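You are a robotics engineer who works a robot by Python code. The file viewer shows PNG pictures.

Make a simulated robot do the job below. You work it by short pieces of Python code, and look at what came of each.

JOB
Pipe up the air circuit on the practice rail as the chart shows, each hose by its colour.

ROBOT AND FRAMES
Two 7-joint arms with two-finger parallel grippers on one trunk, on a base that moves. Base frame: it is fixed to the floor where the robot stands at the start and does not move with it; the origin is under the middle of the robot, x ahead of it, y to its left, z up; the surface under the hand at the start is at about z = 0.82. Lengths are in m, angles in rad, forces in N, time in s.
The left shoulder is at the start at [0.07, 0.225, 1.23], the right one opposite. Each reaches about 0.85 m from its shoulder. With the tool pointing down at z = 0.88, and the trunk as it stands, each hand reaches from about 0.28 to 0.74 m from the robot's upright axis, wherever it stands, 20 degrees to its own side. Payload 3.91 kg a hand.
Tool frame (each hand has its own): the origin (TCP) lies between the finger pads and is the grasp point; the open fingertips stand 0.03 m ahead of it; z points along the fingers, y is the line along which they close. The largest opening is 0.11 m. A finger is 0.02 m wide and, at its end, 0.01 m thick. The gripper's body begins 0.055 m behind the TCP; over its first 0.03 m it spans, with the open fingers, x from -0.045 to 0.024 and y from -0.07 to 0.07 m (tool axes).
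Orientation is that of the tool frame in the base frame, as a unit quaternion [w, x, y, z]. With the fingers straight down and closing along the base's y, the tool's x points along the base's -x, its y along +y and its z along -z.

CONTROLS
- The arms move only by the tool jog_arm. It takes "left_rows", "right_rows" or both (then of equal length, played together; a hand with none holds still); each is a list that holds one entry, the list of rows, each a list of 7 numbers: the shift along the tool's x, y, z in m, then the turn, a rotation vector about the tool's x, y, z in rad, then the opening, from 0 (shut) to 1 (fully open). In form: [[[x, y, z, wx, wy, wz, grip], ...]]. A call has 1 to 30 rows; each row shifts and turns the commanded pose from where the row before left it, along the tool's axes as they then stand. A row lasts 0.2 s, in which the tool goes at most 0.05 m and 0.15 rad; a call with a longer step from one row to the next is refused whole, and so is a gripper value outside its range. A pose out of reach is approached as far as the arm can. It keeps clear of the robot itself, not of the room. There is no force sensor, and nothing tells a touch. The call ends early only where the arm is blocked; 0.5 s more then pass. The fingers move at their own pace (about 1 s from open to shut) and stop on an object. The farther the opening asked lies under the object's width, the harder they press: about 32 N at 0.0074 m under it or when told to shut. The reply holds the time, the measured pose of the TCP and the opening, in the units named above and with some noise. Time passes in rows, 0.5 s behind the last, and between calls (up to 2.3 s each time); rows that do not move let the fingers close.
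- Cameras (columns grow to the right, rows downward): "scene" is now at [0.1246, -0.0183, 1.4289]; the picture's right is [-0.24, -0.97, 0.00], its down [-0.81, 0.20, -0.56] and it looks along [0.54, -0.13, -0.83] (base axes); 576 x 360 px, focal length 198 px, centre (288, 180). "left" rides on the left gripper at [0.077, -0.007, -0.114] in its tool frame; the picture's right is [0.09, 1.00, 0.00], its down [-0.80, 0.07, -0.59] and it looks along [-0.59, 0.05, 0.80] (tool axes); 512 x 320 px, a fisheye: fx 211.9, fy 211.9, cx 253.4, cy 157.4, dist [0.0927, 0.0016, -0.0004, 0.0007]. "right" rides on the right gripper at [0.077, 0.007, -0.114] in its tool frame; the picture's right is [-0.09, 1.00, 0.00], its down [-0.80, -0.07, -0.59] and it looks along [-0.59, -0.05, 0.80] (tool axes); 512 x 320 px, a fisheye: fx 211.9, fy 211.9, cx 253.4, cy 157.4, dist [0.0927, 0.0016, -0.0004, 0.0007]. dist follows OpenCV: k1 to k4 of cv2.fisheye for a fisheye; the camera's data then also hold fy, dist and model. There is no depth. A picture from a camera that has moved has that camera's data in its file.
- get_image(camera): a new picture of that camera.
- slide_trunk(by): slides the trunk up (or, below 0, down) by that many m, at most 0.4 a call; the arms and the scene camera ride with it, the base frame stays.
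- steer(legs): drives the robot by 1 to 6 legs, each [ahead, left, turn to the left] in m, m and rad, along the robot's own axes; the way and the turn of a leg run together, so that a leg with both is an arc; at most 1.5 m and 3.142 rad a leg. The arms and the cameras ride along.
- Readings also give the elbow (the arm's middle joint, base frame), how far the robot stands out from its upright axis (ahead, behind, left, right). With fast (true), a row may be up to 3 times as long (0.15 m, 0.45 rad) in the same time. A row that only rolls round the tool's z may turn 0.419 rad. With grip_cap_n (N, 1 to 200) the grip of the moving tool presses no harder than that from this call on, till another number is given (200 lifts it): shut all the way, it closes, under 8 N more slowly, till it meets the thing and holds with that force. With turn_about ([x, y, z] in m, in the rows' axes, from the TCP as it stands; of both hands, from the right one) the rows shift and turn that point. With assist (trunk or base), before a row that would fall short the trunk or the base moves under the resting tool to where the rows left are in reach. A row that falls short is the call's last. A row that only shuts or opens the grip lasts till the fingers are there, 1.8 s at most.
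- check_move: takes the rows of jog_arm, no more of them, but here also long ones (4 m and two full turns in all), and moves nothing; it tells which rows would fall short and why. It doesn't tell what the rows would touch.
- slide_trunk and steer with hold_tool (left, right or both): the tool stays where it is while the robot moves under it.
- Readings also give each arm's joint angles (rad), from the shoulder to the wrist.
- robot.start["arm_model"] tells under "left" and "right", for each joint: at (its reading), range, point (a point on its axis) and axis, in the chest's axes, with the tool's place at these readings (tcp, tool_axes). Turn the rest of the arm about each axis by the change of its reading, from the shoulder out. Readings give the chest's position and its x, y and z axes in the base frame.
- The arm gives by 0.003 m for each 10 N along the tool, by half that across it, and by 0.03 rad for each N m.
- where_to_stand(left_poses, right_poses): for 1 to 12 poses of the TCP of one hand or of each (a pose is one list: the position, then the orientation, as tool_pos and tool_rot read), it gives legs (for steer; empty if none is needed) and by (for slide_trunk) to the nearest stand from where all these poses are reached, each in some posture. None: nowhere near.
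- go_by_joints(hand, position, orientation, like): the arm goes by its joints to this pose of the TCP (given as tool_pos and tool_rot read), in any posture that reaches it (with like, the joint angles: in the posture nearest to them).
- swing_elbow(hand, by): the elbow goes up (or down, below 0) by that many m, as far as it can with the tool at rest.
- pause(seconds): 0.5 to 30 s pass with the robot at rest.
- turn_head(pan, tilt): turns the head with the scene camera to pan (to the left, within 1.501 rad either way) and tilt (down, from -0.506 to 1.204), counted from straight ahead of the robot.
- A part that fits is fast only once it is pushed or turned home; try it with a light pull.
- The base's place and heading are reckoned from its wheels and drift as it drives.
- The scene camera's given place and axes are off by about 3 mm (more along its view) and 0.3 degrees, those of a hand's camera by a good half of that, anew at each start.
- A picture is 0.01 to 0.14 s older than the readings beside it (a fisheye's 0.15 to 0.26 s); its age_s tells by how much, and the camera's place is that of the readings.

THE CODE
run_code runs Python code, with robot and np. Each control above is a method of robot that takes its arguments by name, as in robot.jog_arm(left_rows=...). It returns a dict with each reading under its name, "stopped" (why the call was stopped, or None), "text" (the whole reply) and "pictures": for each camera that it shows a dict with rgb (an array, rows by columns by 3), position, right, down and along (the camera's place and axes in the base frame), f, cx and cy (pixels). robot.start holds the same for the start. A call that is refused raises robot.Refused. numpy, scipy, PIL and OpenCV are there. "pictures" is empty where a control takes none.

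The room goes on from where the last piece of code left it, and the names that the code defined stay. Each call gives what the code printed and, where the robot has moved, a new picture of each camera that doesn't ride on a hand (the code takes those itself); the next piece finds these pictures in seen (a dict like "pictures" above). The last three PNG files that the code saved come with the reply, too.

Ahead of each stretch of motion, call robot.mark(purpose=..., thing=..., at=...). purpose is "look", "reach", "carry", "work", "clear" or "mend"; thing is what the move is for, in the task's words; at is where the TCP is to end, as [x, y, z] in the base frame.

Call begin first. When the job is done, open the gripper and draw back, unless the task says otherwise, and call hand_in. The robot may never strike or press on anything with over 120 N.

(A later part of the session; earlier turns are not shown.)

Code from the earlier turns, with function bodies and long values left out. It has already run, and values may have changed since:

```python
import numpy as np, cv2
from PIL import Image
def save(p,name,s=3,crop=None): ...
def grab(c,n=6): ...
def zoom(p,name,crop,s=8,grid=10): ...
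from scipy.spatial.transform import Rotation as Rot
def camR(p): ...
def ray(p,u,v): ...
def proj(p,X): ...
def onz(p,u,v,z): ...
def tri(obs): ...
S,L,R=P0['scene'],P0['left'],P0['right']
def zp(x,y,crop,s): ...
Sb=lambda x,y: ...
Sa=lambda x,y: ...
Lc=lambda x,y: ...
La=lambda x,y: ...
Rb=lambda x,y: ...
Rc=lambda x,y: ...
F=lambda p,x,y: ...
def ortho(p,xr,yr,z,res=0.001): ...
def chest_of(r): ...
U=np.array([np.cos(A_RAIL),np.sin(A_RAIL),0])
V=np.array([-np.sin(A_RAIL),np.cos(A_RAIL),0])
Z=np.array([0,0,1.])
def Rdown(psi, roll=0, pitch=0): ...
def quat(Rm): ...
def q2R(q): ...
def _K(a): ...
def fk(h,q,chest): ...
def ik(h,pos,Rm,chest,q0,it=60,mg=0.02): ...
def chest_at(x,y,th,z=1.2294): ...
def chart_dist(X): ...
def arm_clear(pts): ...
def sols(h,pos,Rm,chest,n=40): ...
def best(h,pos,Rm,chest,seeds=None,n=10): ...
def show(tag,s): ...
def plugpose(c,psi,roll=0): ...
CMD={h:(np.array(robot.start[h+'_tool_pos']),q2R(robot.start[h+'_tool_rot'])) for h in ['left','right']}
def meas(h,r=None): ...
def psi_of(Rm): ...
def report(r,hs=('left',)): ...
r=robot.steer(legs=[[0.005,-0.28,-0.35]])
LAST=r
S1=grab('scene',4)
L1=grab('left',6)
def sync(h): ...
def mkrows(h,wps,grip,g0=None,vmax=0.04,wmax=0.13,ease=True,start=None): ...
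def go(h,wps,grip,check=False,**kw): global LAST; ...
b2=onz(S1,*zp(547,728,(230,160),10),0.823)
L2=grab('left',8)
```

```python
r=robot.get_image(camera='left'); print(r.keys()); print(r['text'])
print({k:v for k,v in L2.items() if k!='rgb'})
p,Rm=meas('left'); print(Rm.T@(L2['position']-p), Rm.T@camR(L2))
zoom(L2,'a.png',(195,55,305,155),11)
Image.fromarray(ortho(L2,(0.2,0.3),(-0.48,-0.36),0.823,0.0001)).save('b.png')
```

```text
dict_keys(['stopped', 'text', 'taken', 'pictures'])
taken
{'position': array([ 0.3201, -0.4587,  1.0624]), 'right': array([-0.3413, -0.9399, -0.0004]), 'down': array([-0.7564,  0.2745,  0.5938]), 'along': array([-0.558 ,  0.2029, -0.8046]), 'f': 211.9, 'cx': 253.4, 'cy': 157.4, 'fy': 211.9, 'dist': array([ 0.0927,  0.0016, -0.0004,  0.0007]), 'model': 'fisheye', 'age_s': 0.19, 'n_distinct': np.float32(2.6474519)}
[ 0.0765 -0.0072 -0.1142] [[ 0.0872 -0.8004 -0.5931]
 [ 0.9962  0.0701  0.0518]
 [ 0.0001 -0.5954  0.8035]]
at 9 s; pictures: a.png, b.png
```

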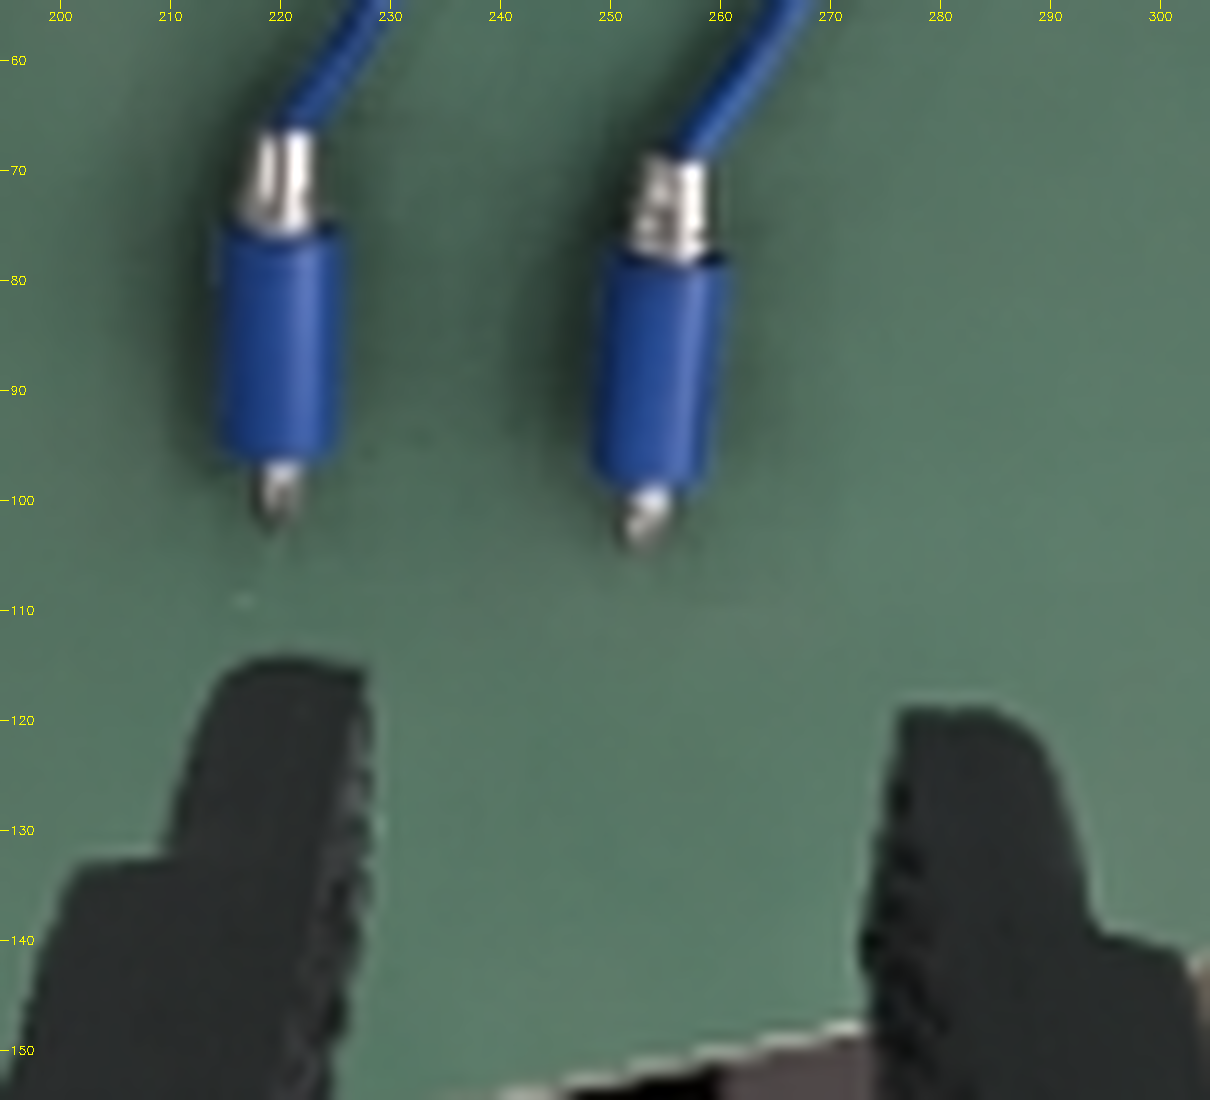

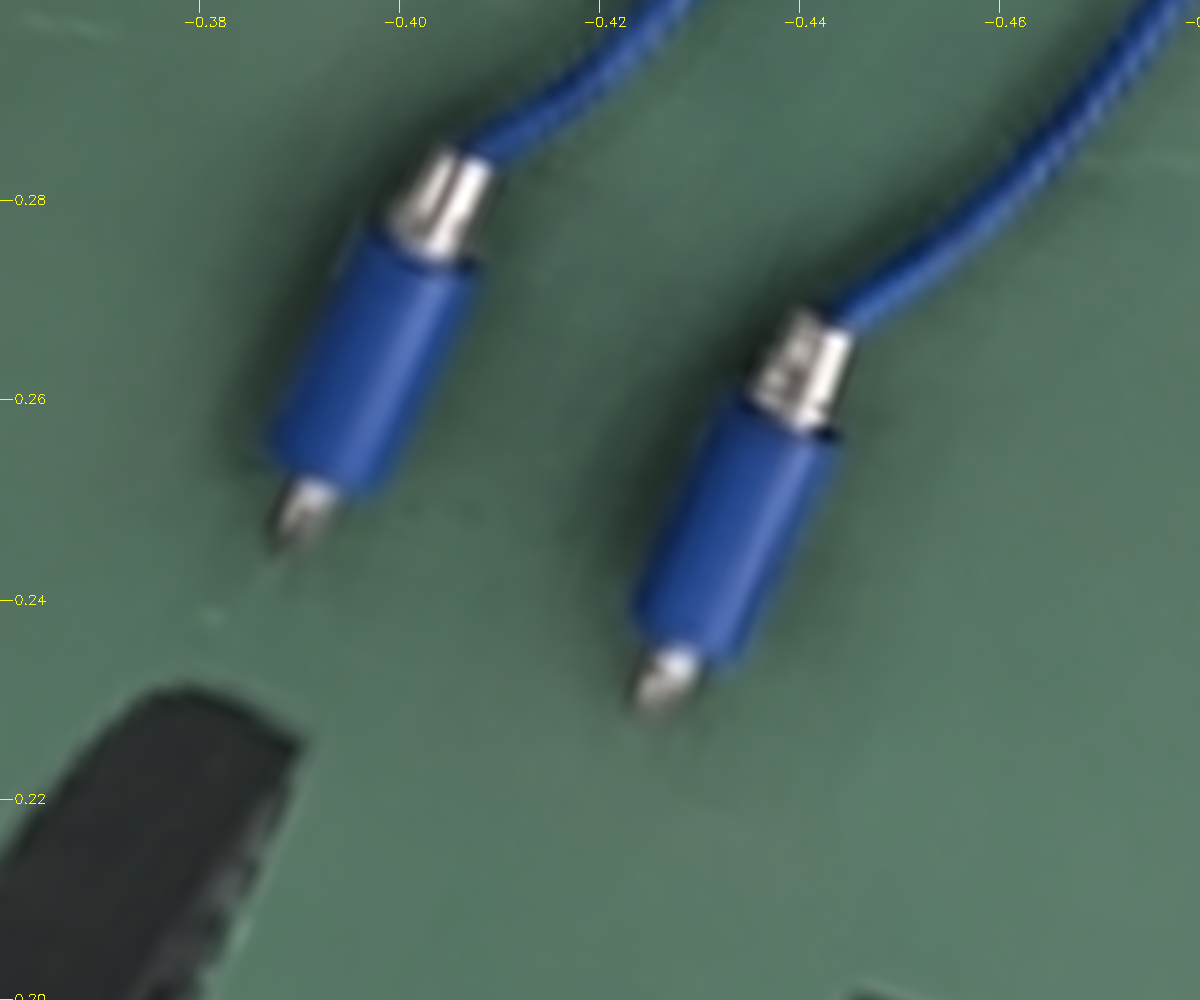

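```python
def hd(psi): return np.array([np.cos(np.radians(psi)),np.sin(np.radians(psi)),0])
sync('left')
c=np.array([0.2465,-0.4337,0.823]); g=c-0.002*hd(156.3)
go('left',[([g[0],g[1],0.868],Rdown(156.3))],0.035,vmax=0.03)
L3=grab('left',8); save(L3,'a.png',3); zoom(L3,'b.png',(195,70,305,170),11)
```

```text
t 9.8 stopped None base [-0.0437, -0.2721, -0.34] chest z 1.2306
left pos [ 0.2476 -0.435   0.8668] uv [ 0.2974 -0.4026] psi 156.0 z [-0.003  0.003 -1.   ] gap 0.0345 q [1.915, -0.159, -2.199, 1.854, -0.833, 0.155, 0.309] elbow [0.3411, -0.2346, 1.3217] chart clr 0.376
   err mm [-0.7 -0.5 -1.2] deg [ 0.16  0.2  -0.31]
at 10 s; pictures: scene, a.png, b.png
```

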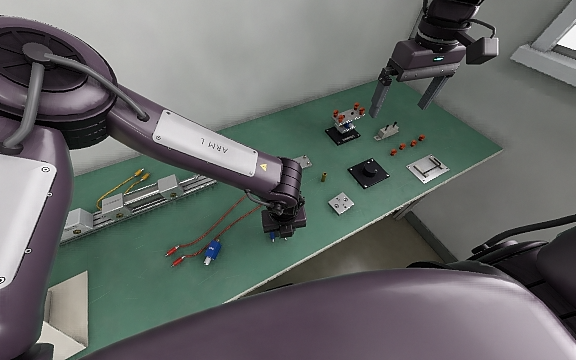

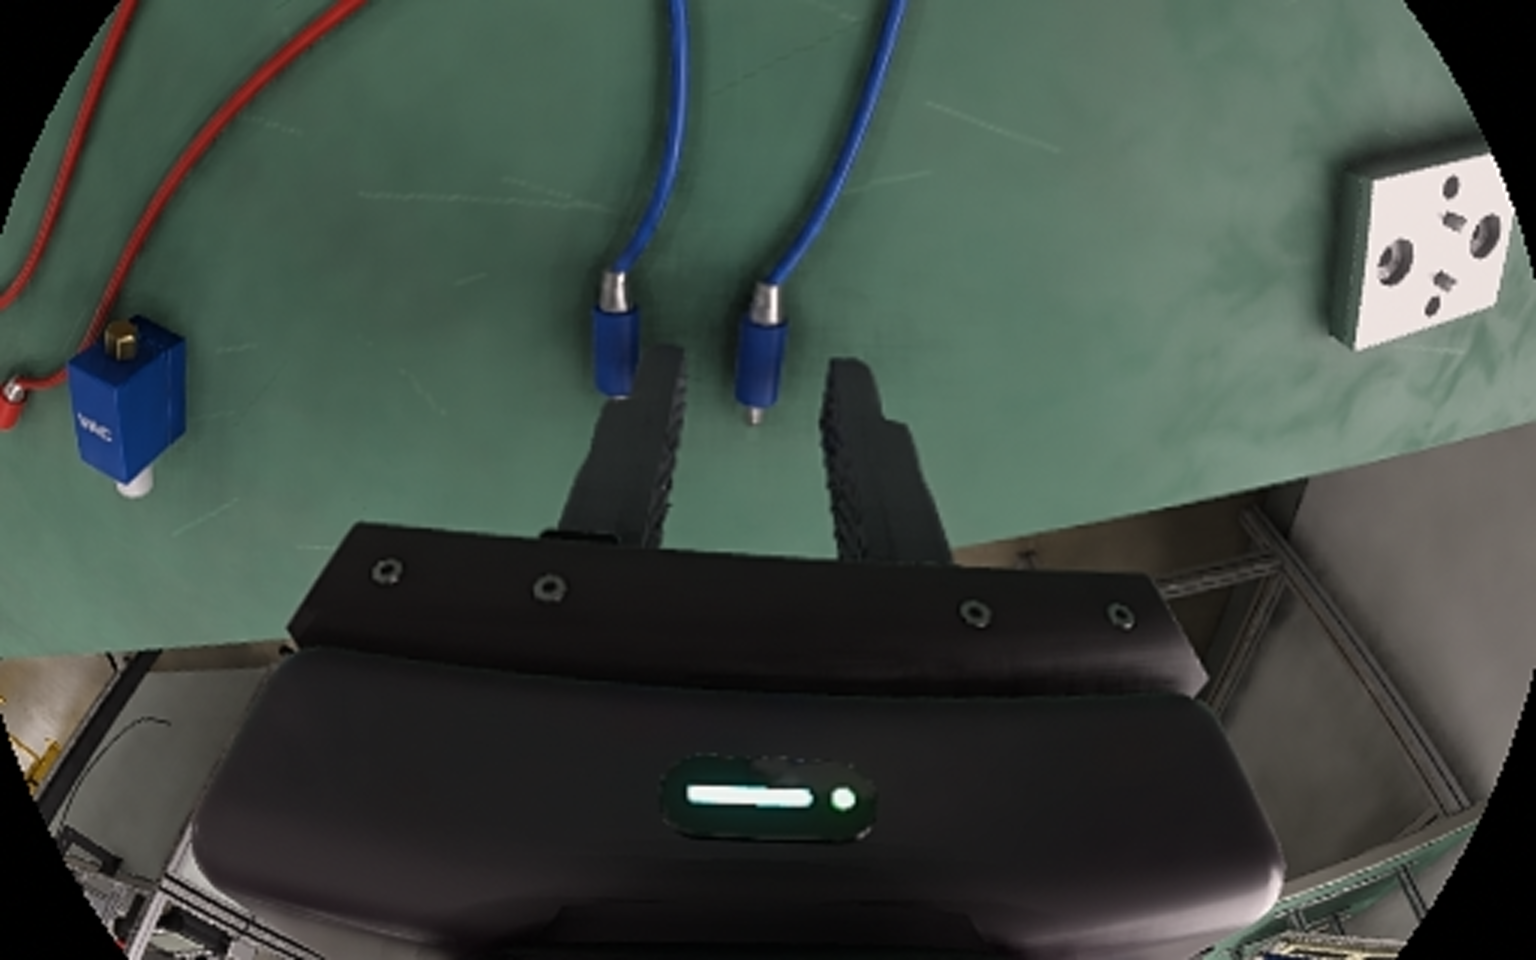

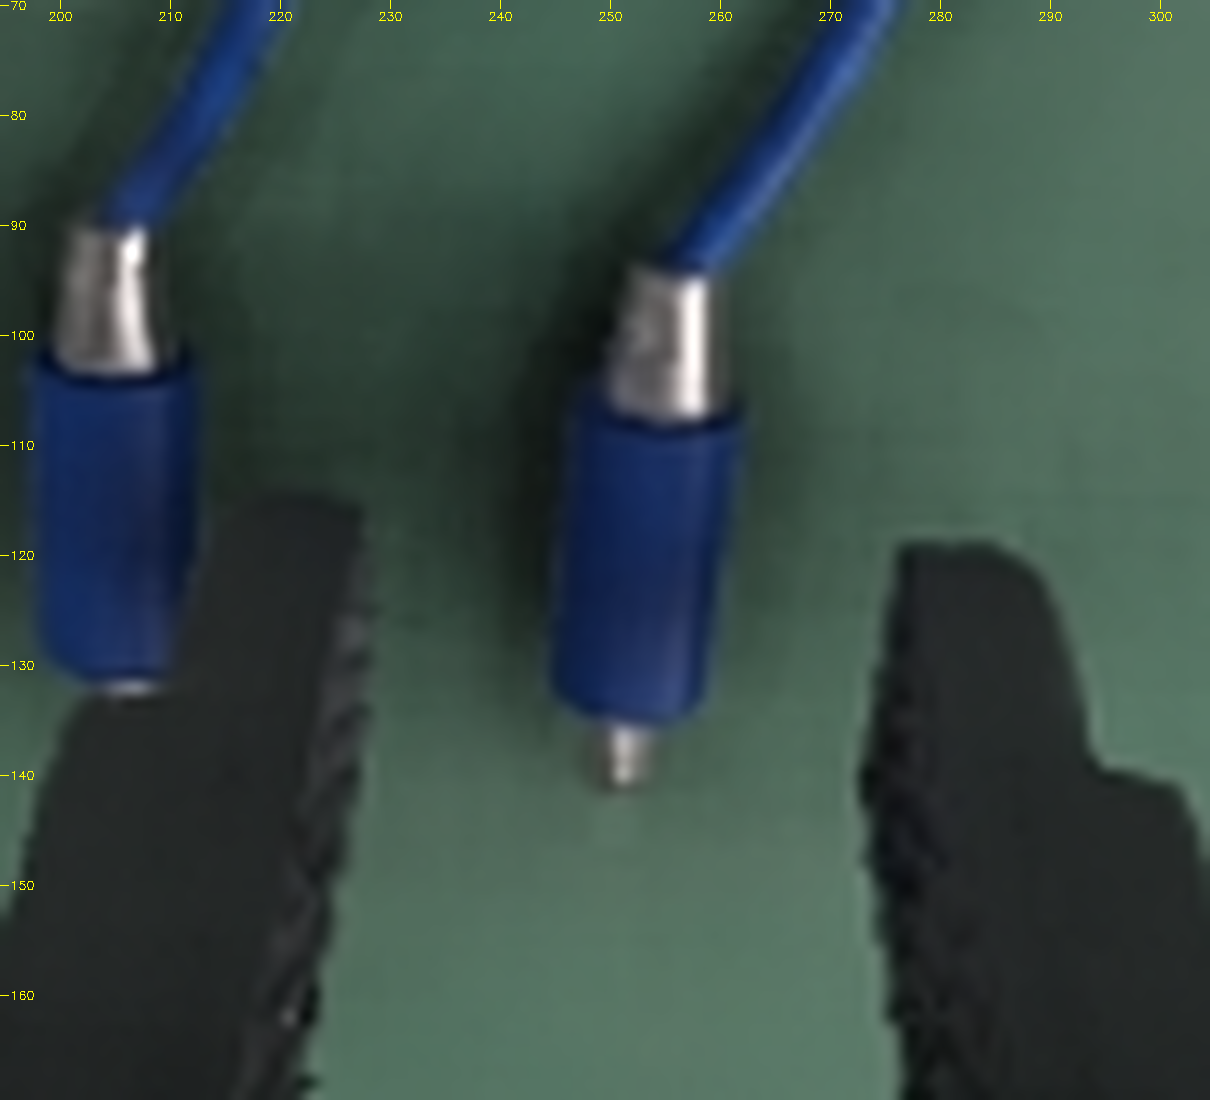

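```python
from scipy.ndimage import map_coordinates, gaussian_filter
def samp(p,X,ch=None,sig=0):
    im=p['rgb'].astype(np.float32); im=im.mean(2) if ch is None else ch(im)
    if sig: im=gaussian_filter(im,sig)
    uv=proj(p,X); return map_coordinates(im,[uv[...,1],uv[...,0]],order=3,mode='nearest')
def planefit(pa,pb,ctr,half,zs,res=0.0005,dv=None):
    out=[]
    xs=np.arange(-half[0],half[0],res); ys=np.arange(-half[1],half[1],res)
    G=np.stack(np.meshgrid(xs,ys,indexing='ij'),-1)
    for z in zs:
        X=np.concatenate([G+ctr,np.full(G.shape[:2]+(1,),z)],-1)
        a=samp(pa,X);b=samp(pb,X)
        a=gaussian_filter(a,1.5)-gaussian_filter(a,6); b=gaussian_filter(b,1.5)-gaussian_filter(b,6)
        out.append((a*b).sum()/np.sqrt((a*a).sum()*(b*b).sum()))
    i=int(np.argmax(out)); return zs[i],out[i]
zs=np.arange(0.805,0.83,0.0005)
for px in [(560,150),(925,95),(290,430),(545,140),(850,135),(430,440)]:
    c=onz(*F(L2,*px),0.817); print(px,c,planefit(L2,L3,c[:2],(0.015,0.015),zs))
Z2=lambda x,y:(L2,)+zp(x,y,(195,55),11); Z3=lambda x,y:(L3,)+zp(x,y,(195,70),11)
print('ferrule top b2',tri([Z2(668,262),Z3(668,422)]))
print('ferrule top b1',tri([Z2(279,237),Z3(108,378)]))
print('sleeve front top b2',tri([Z2(648,487),Z3(624,726)]))
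print('tip b2',tri([Z2(641,548),Z3(616,790)]))
print('holes',tri([F(L2,1288,121),F(L3,1451,187)]),tri([F(L2,1289,216),F(L3,1432,306)]))
# camera in tool frame
CAMT={'left':dict(position=np.array([0.077,-0.007,-0.114]),right=np.array([0.0872,0.9962,0.0]),down=np.array([-0.8010,0.0701,-0.5946]),along=np.array([-0.5923,0.0518,0.8040]),f=211.9,fy=211.9,cx=253.4,cy=157.4,dist=L2['dist'],model='fisheye')}
CT=CAMT['left']
for gp,pts in [(0.0345,[zp(366,668,(195,55),11),zp(901,707,(195,55),11)]),(0.11,[zp(1188,500,(30,50),8),zp(874,383,(200,70),7),zp(1208,668,(30,50),8),zp(832,522,(200,70),7)])]:
    for uv in pts: print(gp,np.round(uv,1),onz(CT,*uv,0.03))
zoom(L1,'a.png',(130,100,210,190),12); zoom(L1,'b.png',(300,100,380,190),12)
```

```text
(560, 150) [ 0.3164 -0.3773  0.817 ] (np.float64(0.814499999999999), np.float32(0.83035344))
(925, 95) [ 0.2886 -0.5095  0.817 ] (np.float64(0.8129999999999992), np.float32(0.923919))
(290, 430) [ 0.2611 -0.174   0.817 ] (np.float64(0.8184999999999986), np.float32(0.836442))
(545, 140) [ 0.3221 -0.3737  0.817 ] (np.float64(0.8134999999999991), np.float32(0.83669674))
(850, 135) [ 0.2828 -0.4792  0.817 ] (np.float64(0.8294999999999974), np.float32(0.8742955))
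(430, 440) [ 0.2252 -0.25    0.817 ] (np.float64(0.8119999999999993), np.float32(0.13085142))
ferrule top b2 (array([ 0.2582, -0.4396,  0.8261]), [[1.1, 0.0], [-0.8, -0.0]])
ferrule top b1 (array([ 0.2735, -0.4018,  0.8214]), [[0.6, 0.4], [-0.5, -0.2]])
sleeve front top b2 (array([ 0.2372, -0.4293,  0.8295]), [[0.6, 0.0], [-0.4, -0.0]])
tip b2 (array([ 0.2289, -0.4255,  0.8242]), [[0.7, 0.0], [-0.5, -0.0]])
holes (array([ 0.2491, -0.652 ,  0.8292]), [[-0.1, 0.2], [0.1, -0.2]]) (array([ 0.2089, -0.6526,  0.8295]), [[-0.1, 0.2], [0.1, -0.2]])
0.0345 [227.8 115.2] [ 0.0082 -0.0202  0.03  ]
0.0345 [276.4 118.8] [0.0084 0.0164 0.03  ]
0.11 [178. 112.] [ 0.0085 -0.0583  0.03  ]
0.11 [324.4 124.2] [0.0078 0.0546 0.03  ]
0.11 [180.5 133. ] [-0.0099 -0.0581  0.03  ]
0.11 [318.4 144.1] [-0.0108  0.0546  0.03  ]
at 10 s; pictures: a.png, b.png
```

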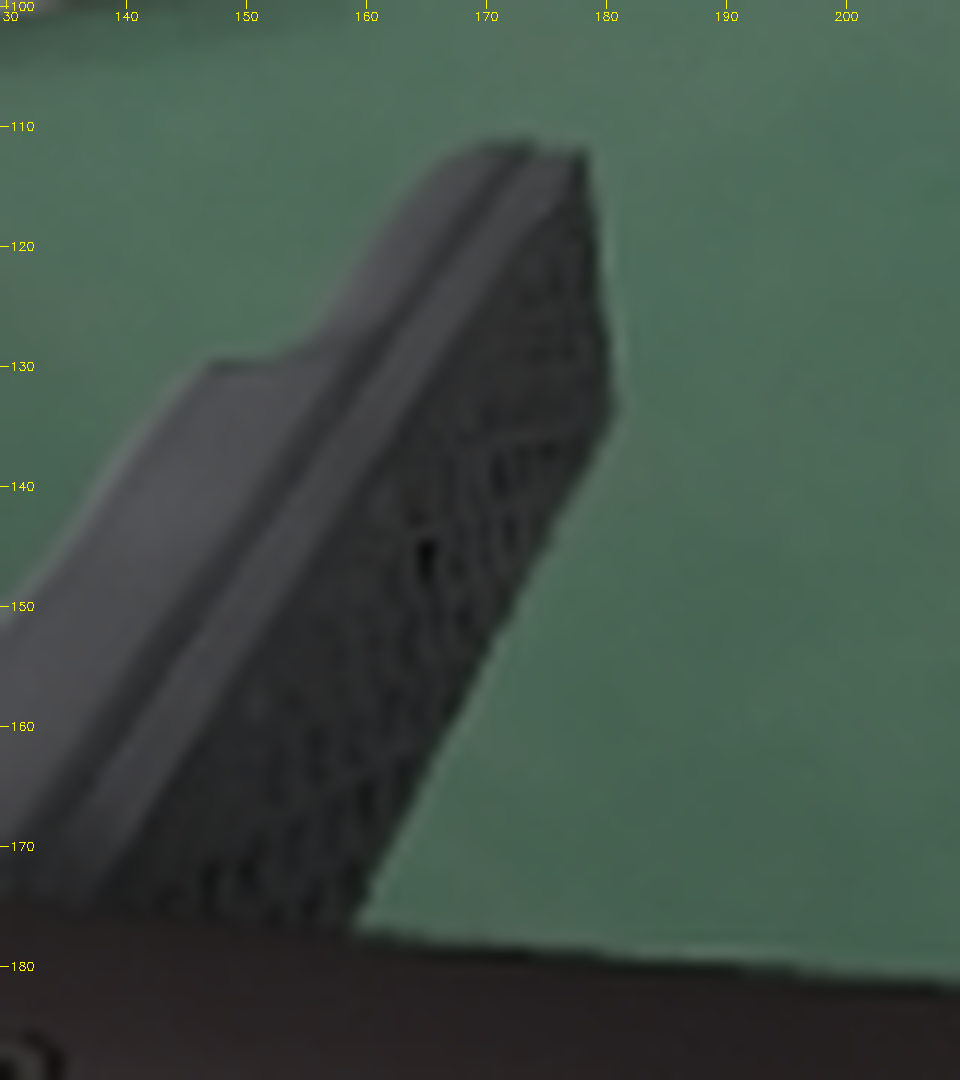

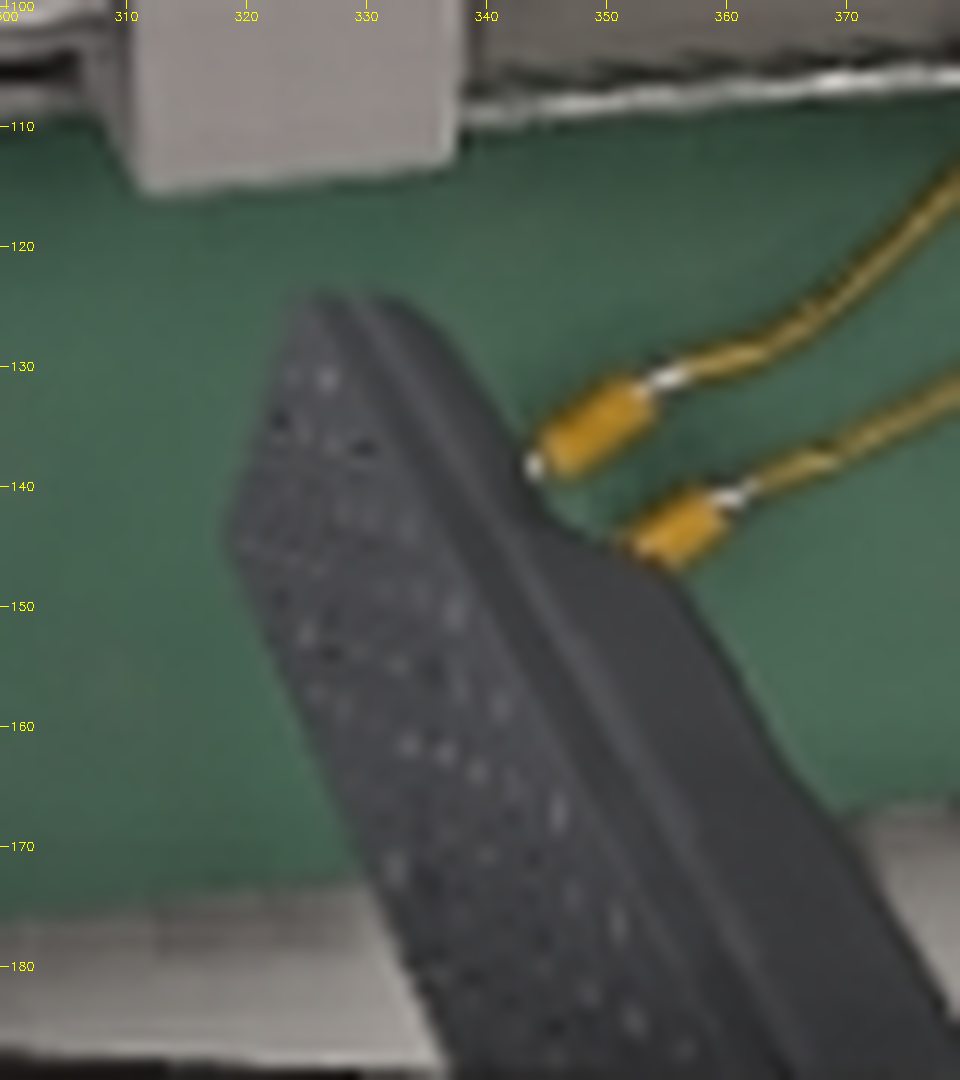

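```python
ps=[robot.get_image(camera='left')['pictures']['left'] for i in range(6)]
for p in ps: print(p['position'],p['right'],p['along'])
print(L3['position'],L3['right'],L3['along'])
a=ortho(L2,(0.17,0.36),(-0.70,-0.12),0.816,0.0004); b=ortho(L3,(0.17,0.36),(-0.70,-0.12),0.816,0.0004)
Image.fromarray(np.concatenate([a,b],0)).save('a.png')
```

```text
[ 0.3214 -0.4612  0.98  ] [-0.327  -0.9451 -0.0034] [-0.5653  0.1984 -0.8007]
[ 0.3214 -0.4612  0.98  ] [-0.327  -0.9451 -0.0034] [-0.5653  0.1984 -0.8007]
[ 0.3214 -0.4612  0.98  ] [-0.327  -0.9451 -0.0034] [-0.5653  0.1984 -0.8007]
[ 0.3214 -0.4612  0.98  ] [-0.327  -0.9451 -0.0034] [-0.5653  0.1984 -0.8007]
[ 0.3214 -0.4612  0.98  ] [-0.327  -0.9451 -0.0034] [-0.5653  0.1984 -0.8007]
[ 0.3214 -0.4612  0.98  ] [-0.327  -0.9451 -0.0034] [-0.5653  0.1984 -0.8007]
[ 0.3214 -0.4612  0.98  ] [-0.327  -0.9451 -0.0034] [-0.5653  0.1984 -0.8007]
at 10 s; pictures: a.png
```

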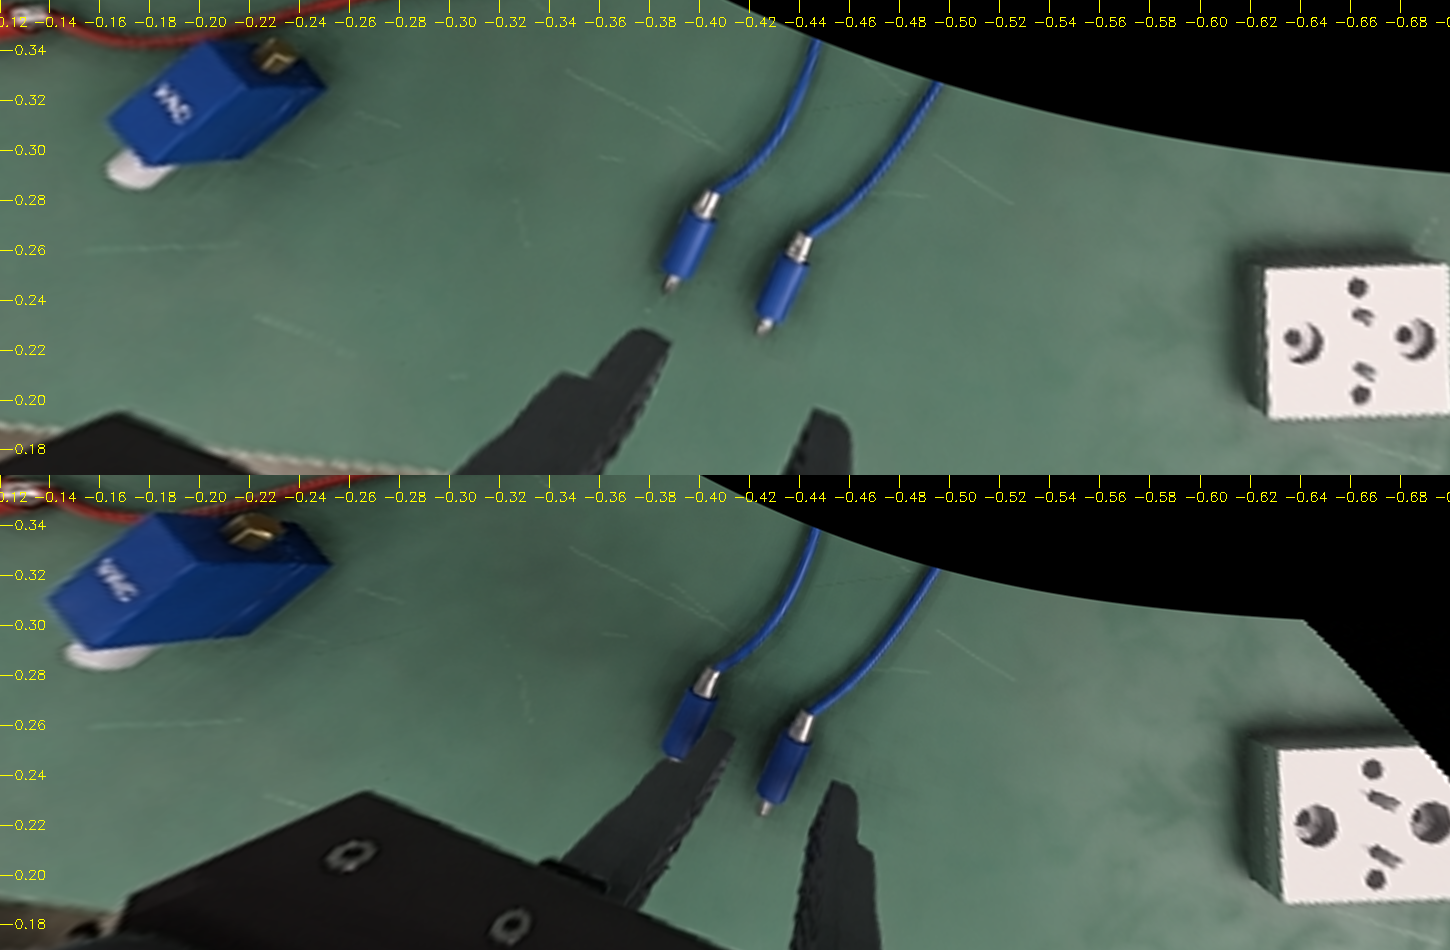

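```python
ZT=0.816
CAMOFF={'left':np.array([0.001,0.0019,0.0])}   # fingertip-based correction, tool axes
def hgrab(h,n=8):
    p=grab(h,n); tp,tR=meas(h); p['position']=p['position']+tR@CAMOFF[h]; p['tp']=tp; p['tR']=tR; return p
L3c=dict(L3); tp,tR=meas('left'); L3c['position']=L3['position']+tR@CAMOFF['left']; L3c['tp']=tp; L3c['tR']=tR
f=onz(L3c,*zp(624,726,(195,70),11),ZT+0.012); b=onz(L3c,*zp(662,432,(195,70),11),ZT+0.012); t=onz(L3c,*zp(616,790,(195,70),11),ZT+0.008)
fe=onz(L3c,*zp(674,272,(195,70),11),ZT+0.009)
for x in (f,b,t,fe): print(x,tR.T@(x-tp))
print(np.linalg.norm(f-b), np.degrees(np.arctan2(*(t-fe)[[1,0]])))
```

```text
[ 0.2364 -0.4314  0.828 ] [-0.0116  0.0013  0.0388]
[ 0.2583 -0.442   0.828 ] [0.0127 0.0021 0.0387]
[ 0.2288 -0.428   0.824 ] [-0.0199  0.0013  0.0429]
[ 0.2682 -0.4462  0.825 ] [0.0236 0.0019 0.0417]
0.02431152937015553 155.19397856287907
at 10 s; pictures: none, as the robot has not moved
```

```python
def hold(h,grip,n=1,cap=None):
    global LAST
    a={h+'_rows':[[[0,0,0,0,0,0,float(grip/0.11)]]*n]}
    if cap: a['grip_cap_n']=cap
    LAST=robot.jog_arm(**a); report(LAST,(h,)); return LAST
sync('left'); tp,tR=meas('left')
g=tp+tR@np.array([0.0022,0.0017,0]); g[2]=0.847
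go('left',[(g,Rdown(155.5))],0.035,vmax=0.012)
L4=hgrab('left',6)
hold('left',0.0)
L5=hgrab('left',8); zoom(L4,'a.png',(195,80,305,180),10); zoom(L5,'b.png',(195,80,305,180),10)
```

```text
t 10.9 stopped None base [-0.0437, -0.272, -0.34] chest z 1.2295
left pos [ 0.2478 -0.4377  0.8501] uv [ 0.2979 -0.4053] psi 155.9 z [-0.    -0.002 -1.   ] gap 0.0345 q [1.841, -0.155, -2.197, 1.812, -0.866, 0.108, 0.272] elbow [0.3491, -0.2376, 1.2984] chart clr 0.369
   err mm [-1.1 -0.3  3.1] deg [-0.11  0.02  0.37]
t 11.6 stopped None base [-0.0437, -0.2721, -0.34] chest z 1.2293
left pos [ 0.2489 -0.4376  0.85  ] uv [ 0.299  -0.4051] psi 155.9 z [-0.    -0.002 -1.   ] gap 0.011 q [1.841, -0.155, -2.197, 1.81, -0.866, 0.112, 0.271] elbow [0.3491, -0.2376, 1.2984] chart clr 0.368
at 12 s; pictures: scene, a.png, b.png
```

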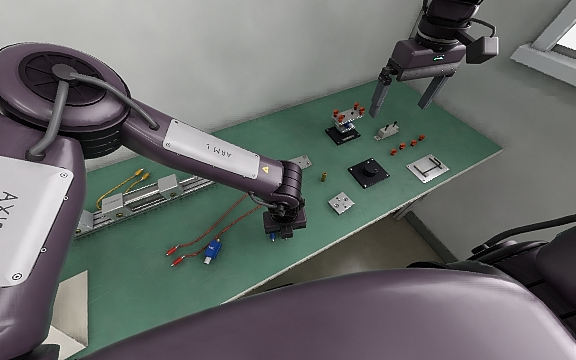

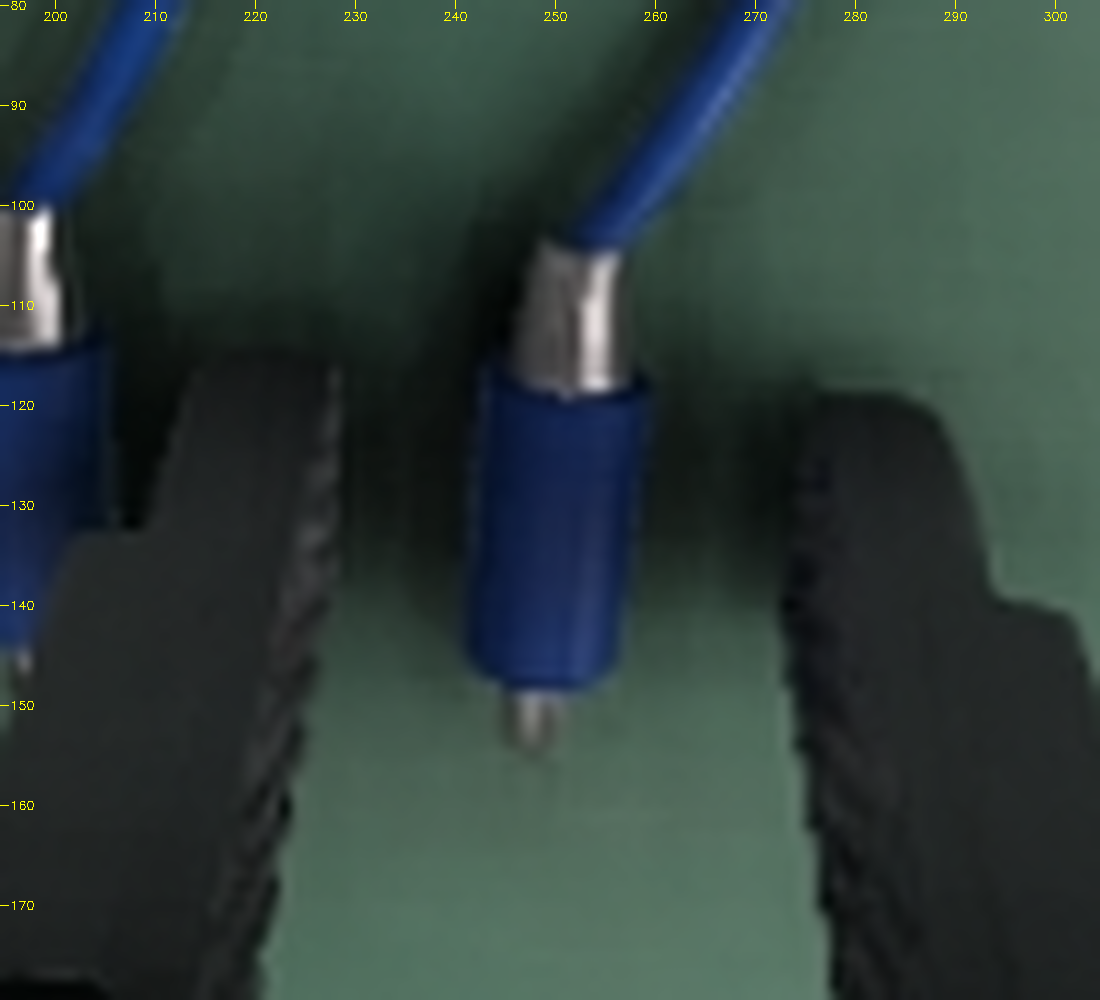

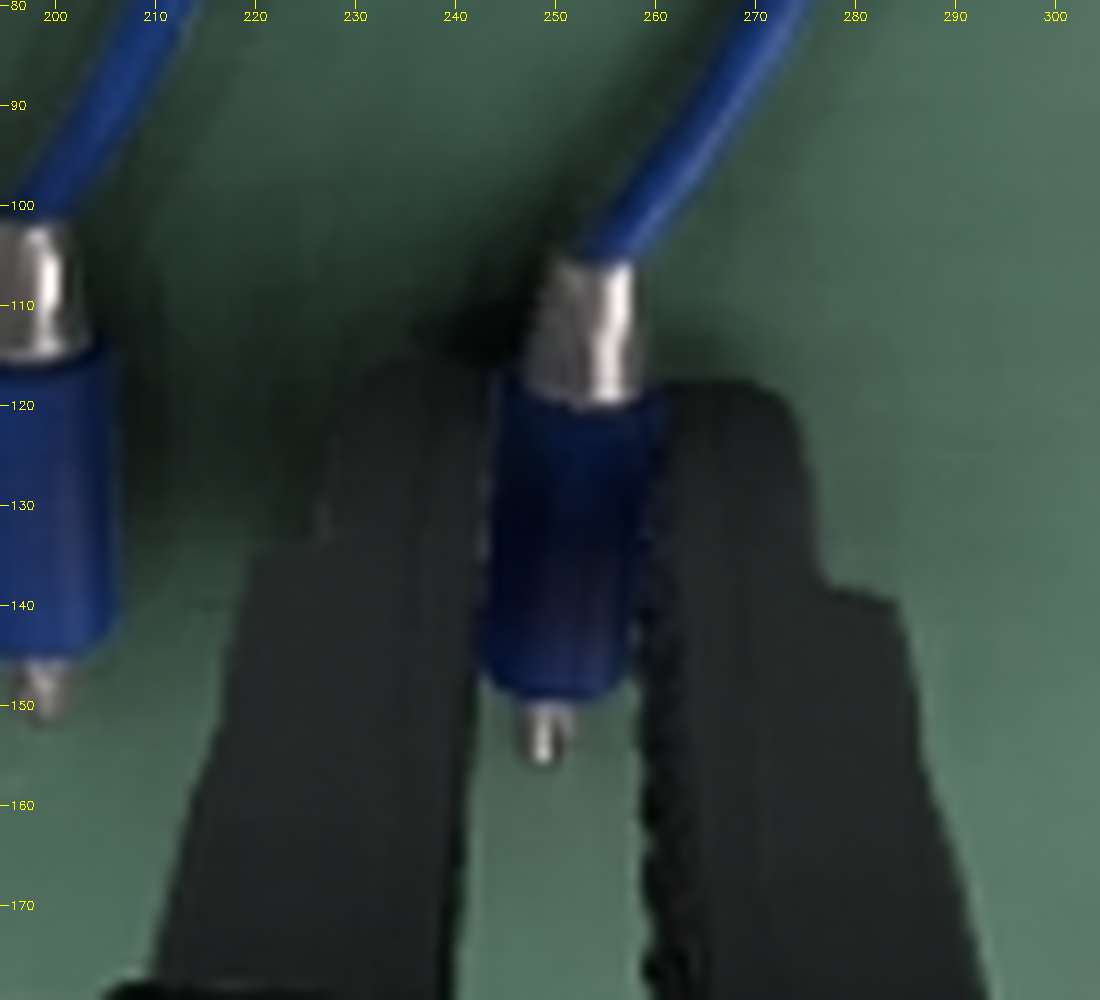

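```python
CT=dict(CAMT['left']); CT['position']=CT['position']+CAMOFF['left']
Z4=lambda x,y:zp(x,y,(195,80),10)
for nm,f,b in [('L4',Z4(536,690),Z4(566,402)),('L5',Z4(550,702),Z4(580,412))]:
    for z in [0.016,0.018,0.020,0.022,0.024]:
        F_,B_=onz(CT,*f,z),onz(CT,*b,z); print(nm,z,F_,B_,'len %.4f'%np.linalg.norm(F_-B_), 'w %.4f'%np.linalg.norm(onz(CT,*Z4(477,520),z+.006)-onz(CT,*Z4(637,533),z+.006)))
L4n=dict(L4); L4n['position']=L4['position']-L4['tR']@CAMOFF['left']
print(tri([Z2(648,487),Z3(624,726),(L4n,)+Z4(536,690)]))
print(tri([Z2(668,262),Z3(668,422),(L4n,)+Z4(566,396)]))
a=ortho(L2,(0.17,0.36),(-0.70,-0.12),0.816,0.0004); b=ortho(L4n,(0.17,0.36),(-0.70,-0.12),0.816,0.0004)
def match(pa,pb,ctr,z,half=0.014,res=0.0004,rng_=0.005):
    xs=np.arange(-half,half,res); G=np.stack(np.meshgrid(xs,xs,indexing='ij'),-1)
    xb=np.arange(-half-rng_,half+rng_,res); Gb=np.stack(np.meshgrid(xb,xb,indexing='ij'),-1)
    fz=lambda p,G:(lambda a:gaussian_filter(a,1.5)-gaussian_filter(a,6))(samp(p,np.concatenate([G+ctr,np.full(G.shape[:2]+(1,),z)],-1))).astype(np.float32)
    m=cv2.matchTemplate(fz(pb,Gb),fz(pa,G),cv2.TM_CCOEFF_NORMED); i,j=np.unravel_index(m.argmax(),m.shape)
    return np.array([xb[i]+half,xb[j]+half]),m.max()
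for pa,pb in [(L2,L3),(L2,L4n),(L3,L4n)]:
  print()
  for c in [(0.31,-0.275),(0.262,-0.205),(0.312,-0.375),(0.288,-0.51),(0.27,-0.33),(0.27,-0.58),(0.325,-0.245),(0.21,-0.60)]:
    d,s=match(pa,pb,np.array(c),0.816); print(c,(d*1000).round(1),'%.2f'%s)
```

```text
L4 0.016 [-0.0099 -0.0013  0.016 ] [ 0.0138 -0.0011  0.016 ] len 0.0238 w 0.0118
L4 0.018 [-0.0113 -0.0013  0.018 ] [ 0.0128 -0.001   0.018 ] len 0.0241 w 0.0120
L4 0.02 [-0.0127 -0.0012  0.02  ] [ 0.0118 -0.0009  0.02  ] len 0.0245 w 0.0122
L4 0.022 [-0.014  -0.0012  0.022 ] [ 0.0108 -0.0009  0.022 ] len 0.0249 w 0.0123
L4 0.024 [-0.0154 -0.0011  0.024 ] [ 0.0099 -0.0008  0.024 ] len 0.0252 w 0.0125
L5 0.016 [-0.0109 -0.0002  0.016 ] [ 0.0131 -0.      0.016 ] len 0.0241 w 0.0118
L5 0.018 [-0.0123 -0.0002  0.018 ] [0.0121 0.     0.018 ] len 0.0244 w 0.0120
L5 0.02 [-0.0137 -0.0001  0.02  ] [0.0111 0.0001 0.02  ] len 0.0248 w 0.0122
L5 0.022 [-0.015 -0.     0.022] [0.0101 0.0002 0.022 ] len 0.0252 w 0.0123
L5 0.024 [-0.0164  0.0001  0.024 ] [0.0091 0.0003 0.024 ] len 0.0255 w 0.0125
(array([ 0.2389, -0.4299,  0.8337]), [[0.7, -0.2], [-0.4, 0.7], [-0.1, -0.5]])
(array([ 0.2601, -0.4401,  0.832 ]), [[1.0, -0.2], [-1.1, 0.7], [0.4, -0.6]])

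(0.31, -0.275) [-0.6 -1.4] 0.74
(0.262, -0.205) [-0.2 -2.2] 0.77
(0.312, -0.375) [-0.6 -1.4] 0.89
(0.288, -0.51) [-0.6 -1. ] 0.94
(0.27, -0.33) [-0.6 -1.4] 0.83
(0.27, -0.58) [-0.6 -0.6] 0.76
(0.325, -0.245) [-1.  -1.8] 0.49
(0.21, -0.6) [ 0.6 -3. ] 0.79

(0.31, -0.275) [-1.   1.4] 0.78
(0.262, -0.205) [-1.   1.8] 0.74
(0.312, -0.375) [-1.   0.2] 0.91
(0.288, -0.51) [-1.4 -1.4] 0.94
(0.27, -0.33) [-1.4  0.6] 0.81
(0.27, -0.58) [-1.8 -2.6] 0.74
(0.325, -0.245) [-1.   1.4] 0.58
(0.21, -0.6) [-2.2 -4.6] 0.89

(0.31, -0.275) [-0.2  3. ] 0.75
(0.262, -0.205) [-0.6  4.6] 0.80
(0.312, -0.375) [-0.2  1.8] 0.90
(0.288, -0.51) [-1.  -0.6] 0.94
(0.27, -0.33) [-1.   2.2] 0.84
(0.27, -0.58) [-1.4 -1.8] 0.76
(0.325, -0.245) [0.2 3.4] 0.74
(0.21, -0.6) [-2.2 -3.8] 0.86
at 12 s; pictures: none, as the robot has not moved
```

```python
ZT=0.820
_mk=mkrows
def mkrows(h,wps,grip,settle=0,**kw):
    rows,poses=_mk(h,wps,grip,**kw)
    for i in range(settle): rows.append([0,0,0,0,0,0,rows[-1][6]]); poses.append(poses[-1])
    return rows,poses
robot.mark(purpose='carry',thing='blue hose',at=[0.575,0.34,0.882])
tp=CMD['left'][0]
go('left',[(tp+[0.003,0,0.05],Rdown(158)),([0.33,-0.42,1.03],Rdown(195)),([0.44,-0.30,1.12],Rdown(245))],0.0,settle=1)
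L6=hgrab('left',6); save(L6,'a.png',3); S2=grab('scene',2); save(S2,'b.png',3)
```

```text
t 15.6 stopped None base [-0.0437, -0.2721, -0.34] chest z 1.2299
left pos [ 0.4412 -0.2983  1.1192] uv [ 0.4734 -0.244 ] psi -114.9 z [ 0.  0. -1.] gap 0.011 q [2.414, 0.49, -2.157, 1.827, -1.258, 0.661, 1.129] elbow [0.3198, -0.0282, 1.424] chart clr 0.359
   err mm [ 1.2  1.7 -0.8] deg [0.   0.   0.09]
at 16 s; pictures: scene, a.png, b.png
```

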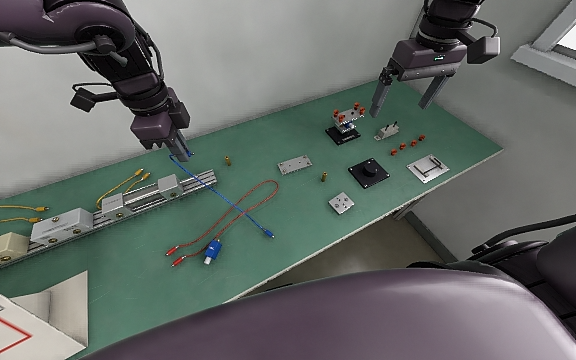

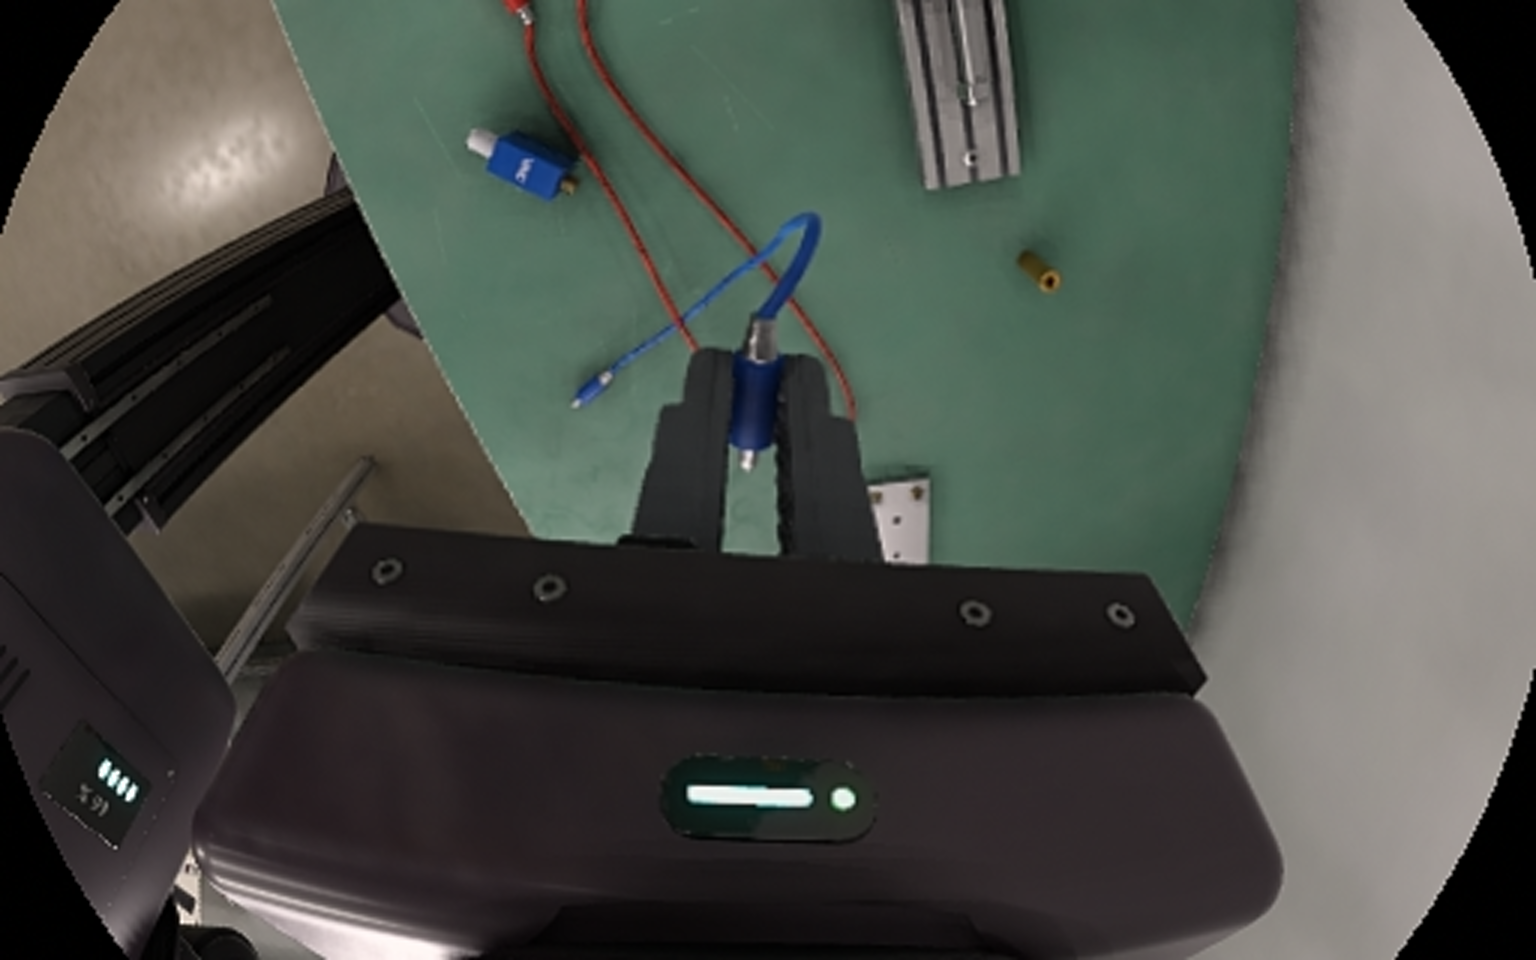

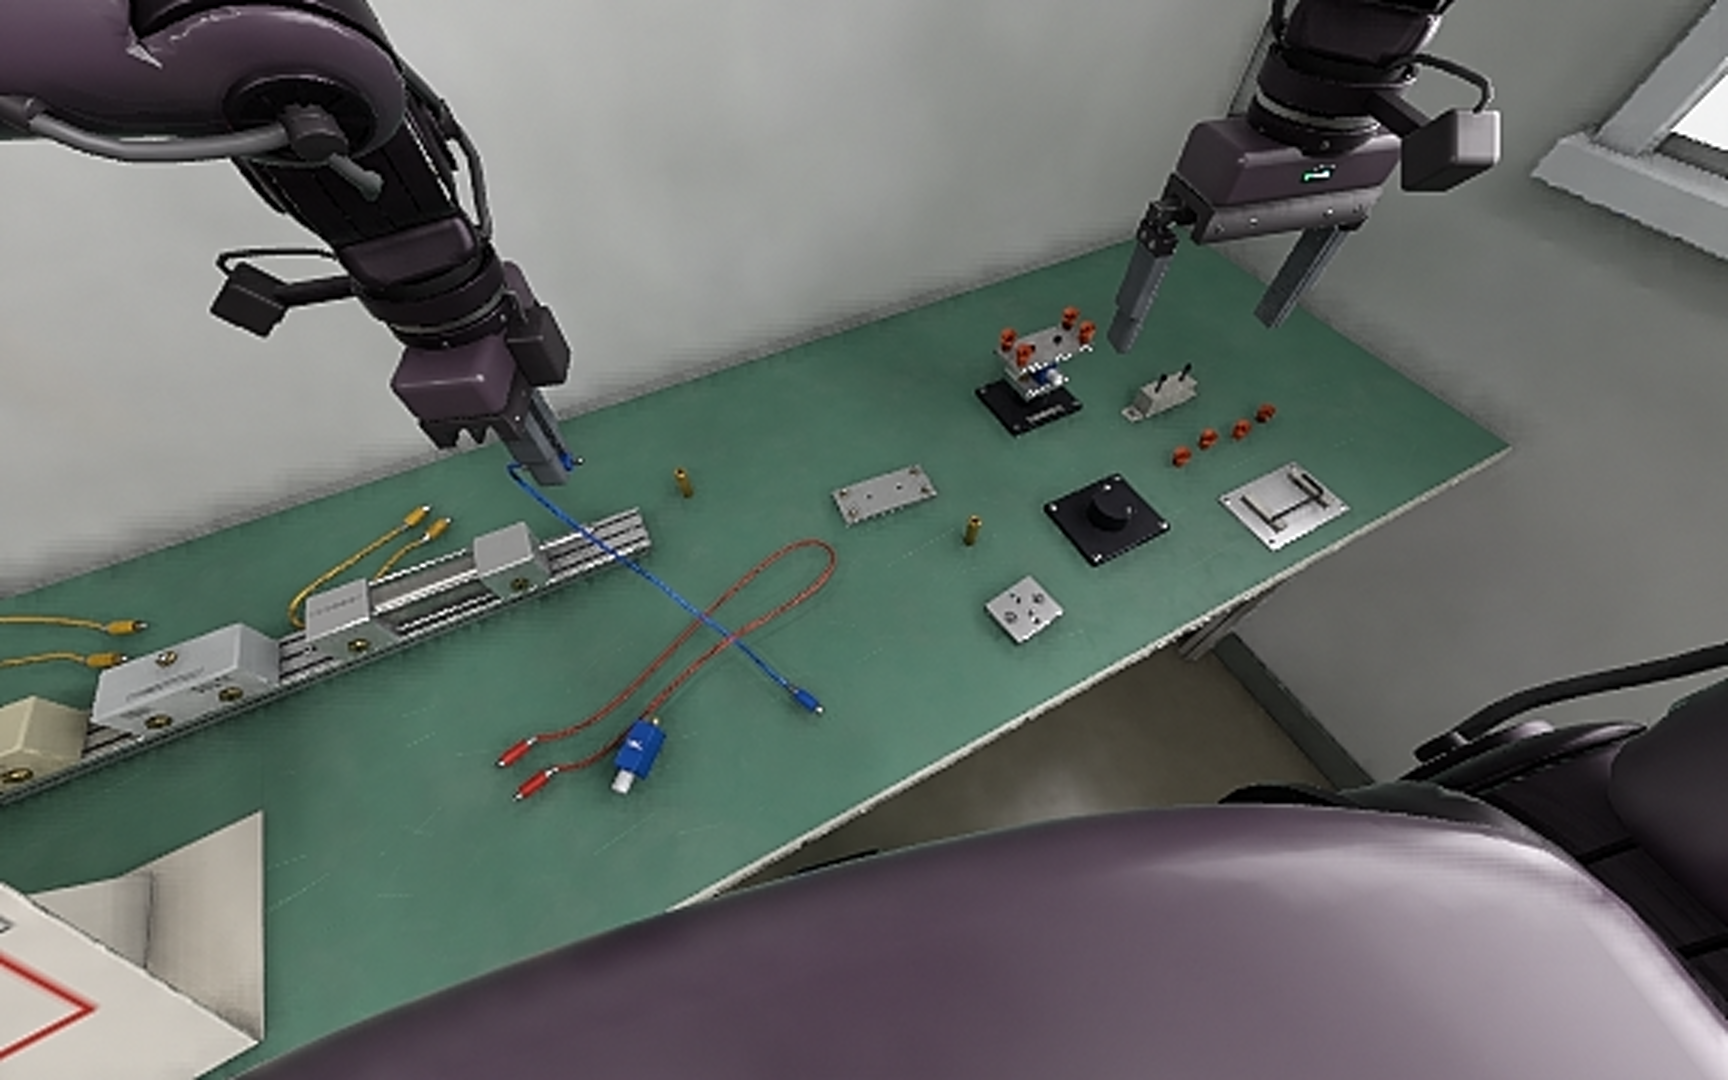

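```python
def uvz(u,v,z): return u*U+v*V+z*Z
def drive(du,dv,dth=0.0):
    global LAST
    th=LAST['robot x, y, heading'][2]; d=du*U+dv*V
    a=Rot.from_euler('z',-(th+dth/2)).as_matrix()@d/(np.sinc(dth/2/np.pi))
    LAST=robot.steer(legs=[[float(a[0]),float(a[1]),float(dth)]]); sync('left'); sync('right'); report(LAST,('left','right'))
wp=[(uvz(0.535,-0.21,1.135),Rdown(-70)),(uvz(0.515,-0.09,1.135),Rdown(-6.8))]
_=go('left',wp,0.0,check=True)
go('left',wp,0.0)
S3=grab('scene',1); save(S3,'a.png',3)
```

```text
16 rows: every row is in reach
t 19.4 stopped None base [-0.0437, -0.2721, -0.34] chest z 1.2305
left pos [ 0.4998 -0.1491  1.1341] uv [ 0.5139 -0.0889] psi -6.7 z [ 0.002 -0.006 -1.   ] gap 0.011 q [2.567, 0.789, -2.393, 1.773, -1.424, 0.621, 2.543] elbow [0.2894, 0.0673, 1.4082] chart clr 0.305
   err mm [-0.9  1.2 -0.9] deg [-0.35 -0.09  0.15]
at 20 s; pictures: scene, a.png
```

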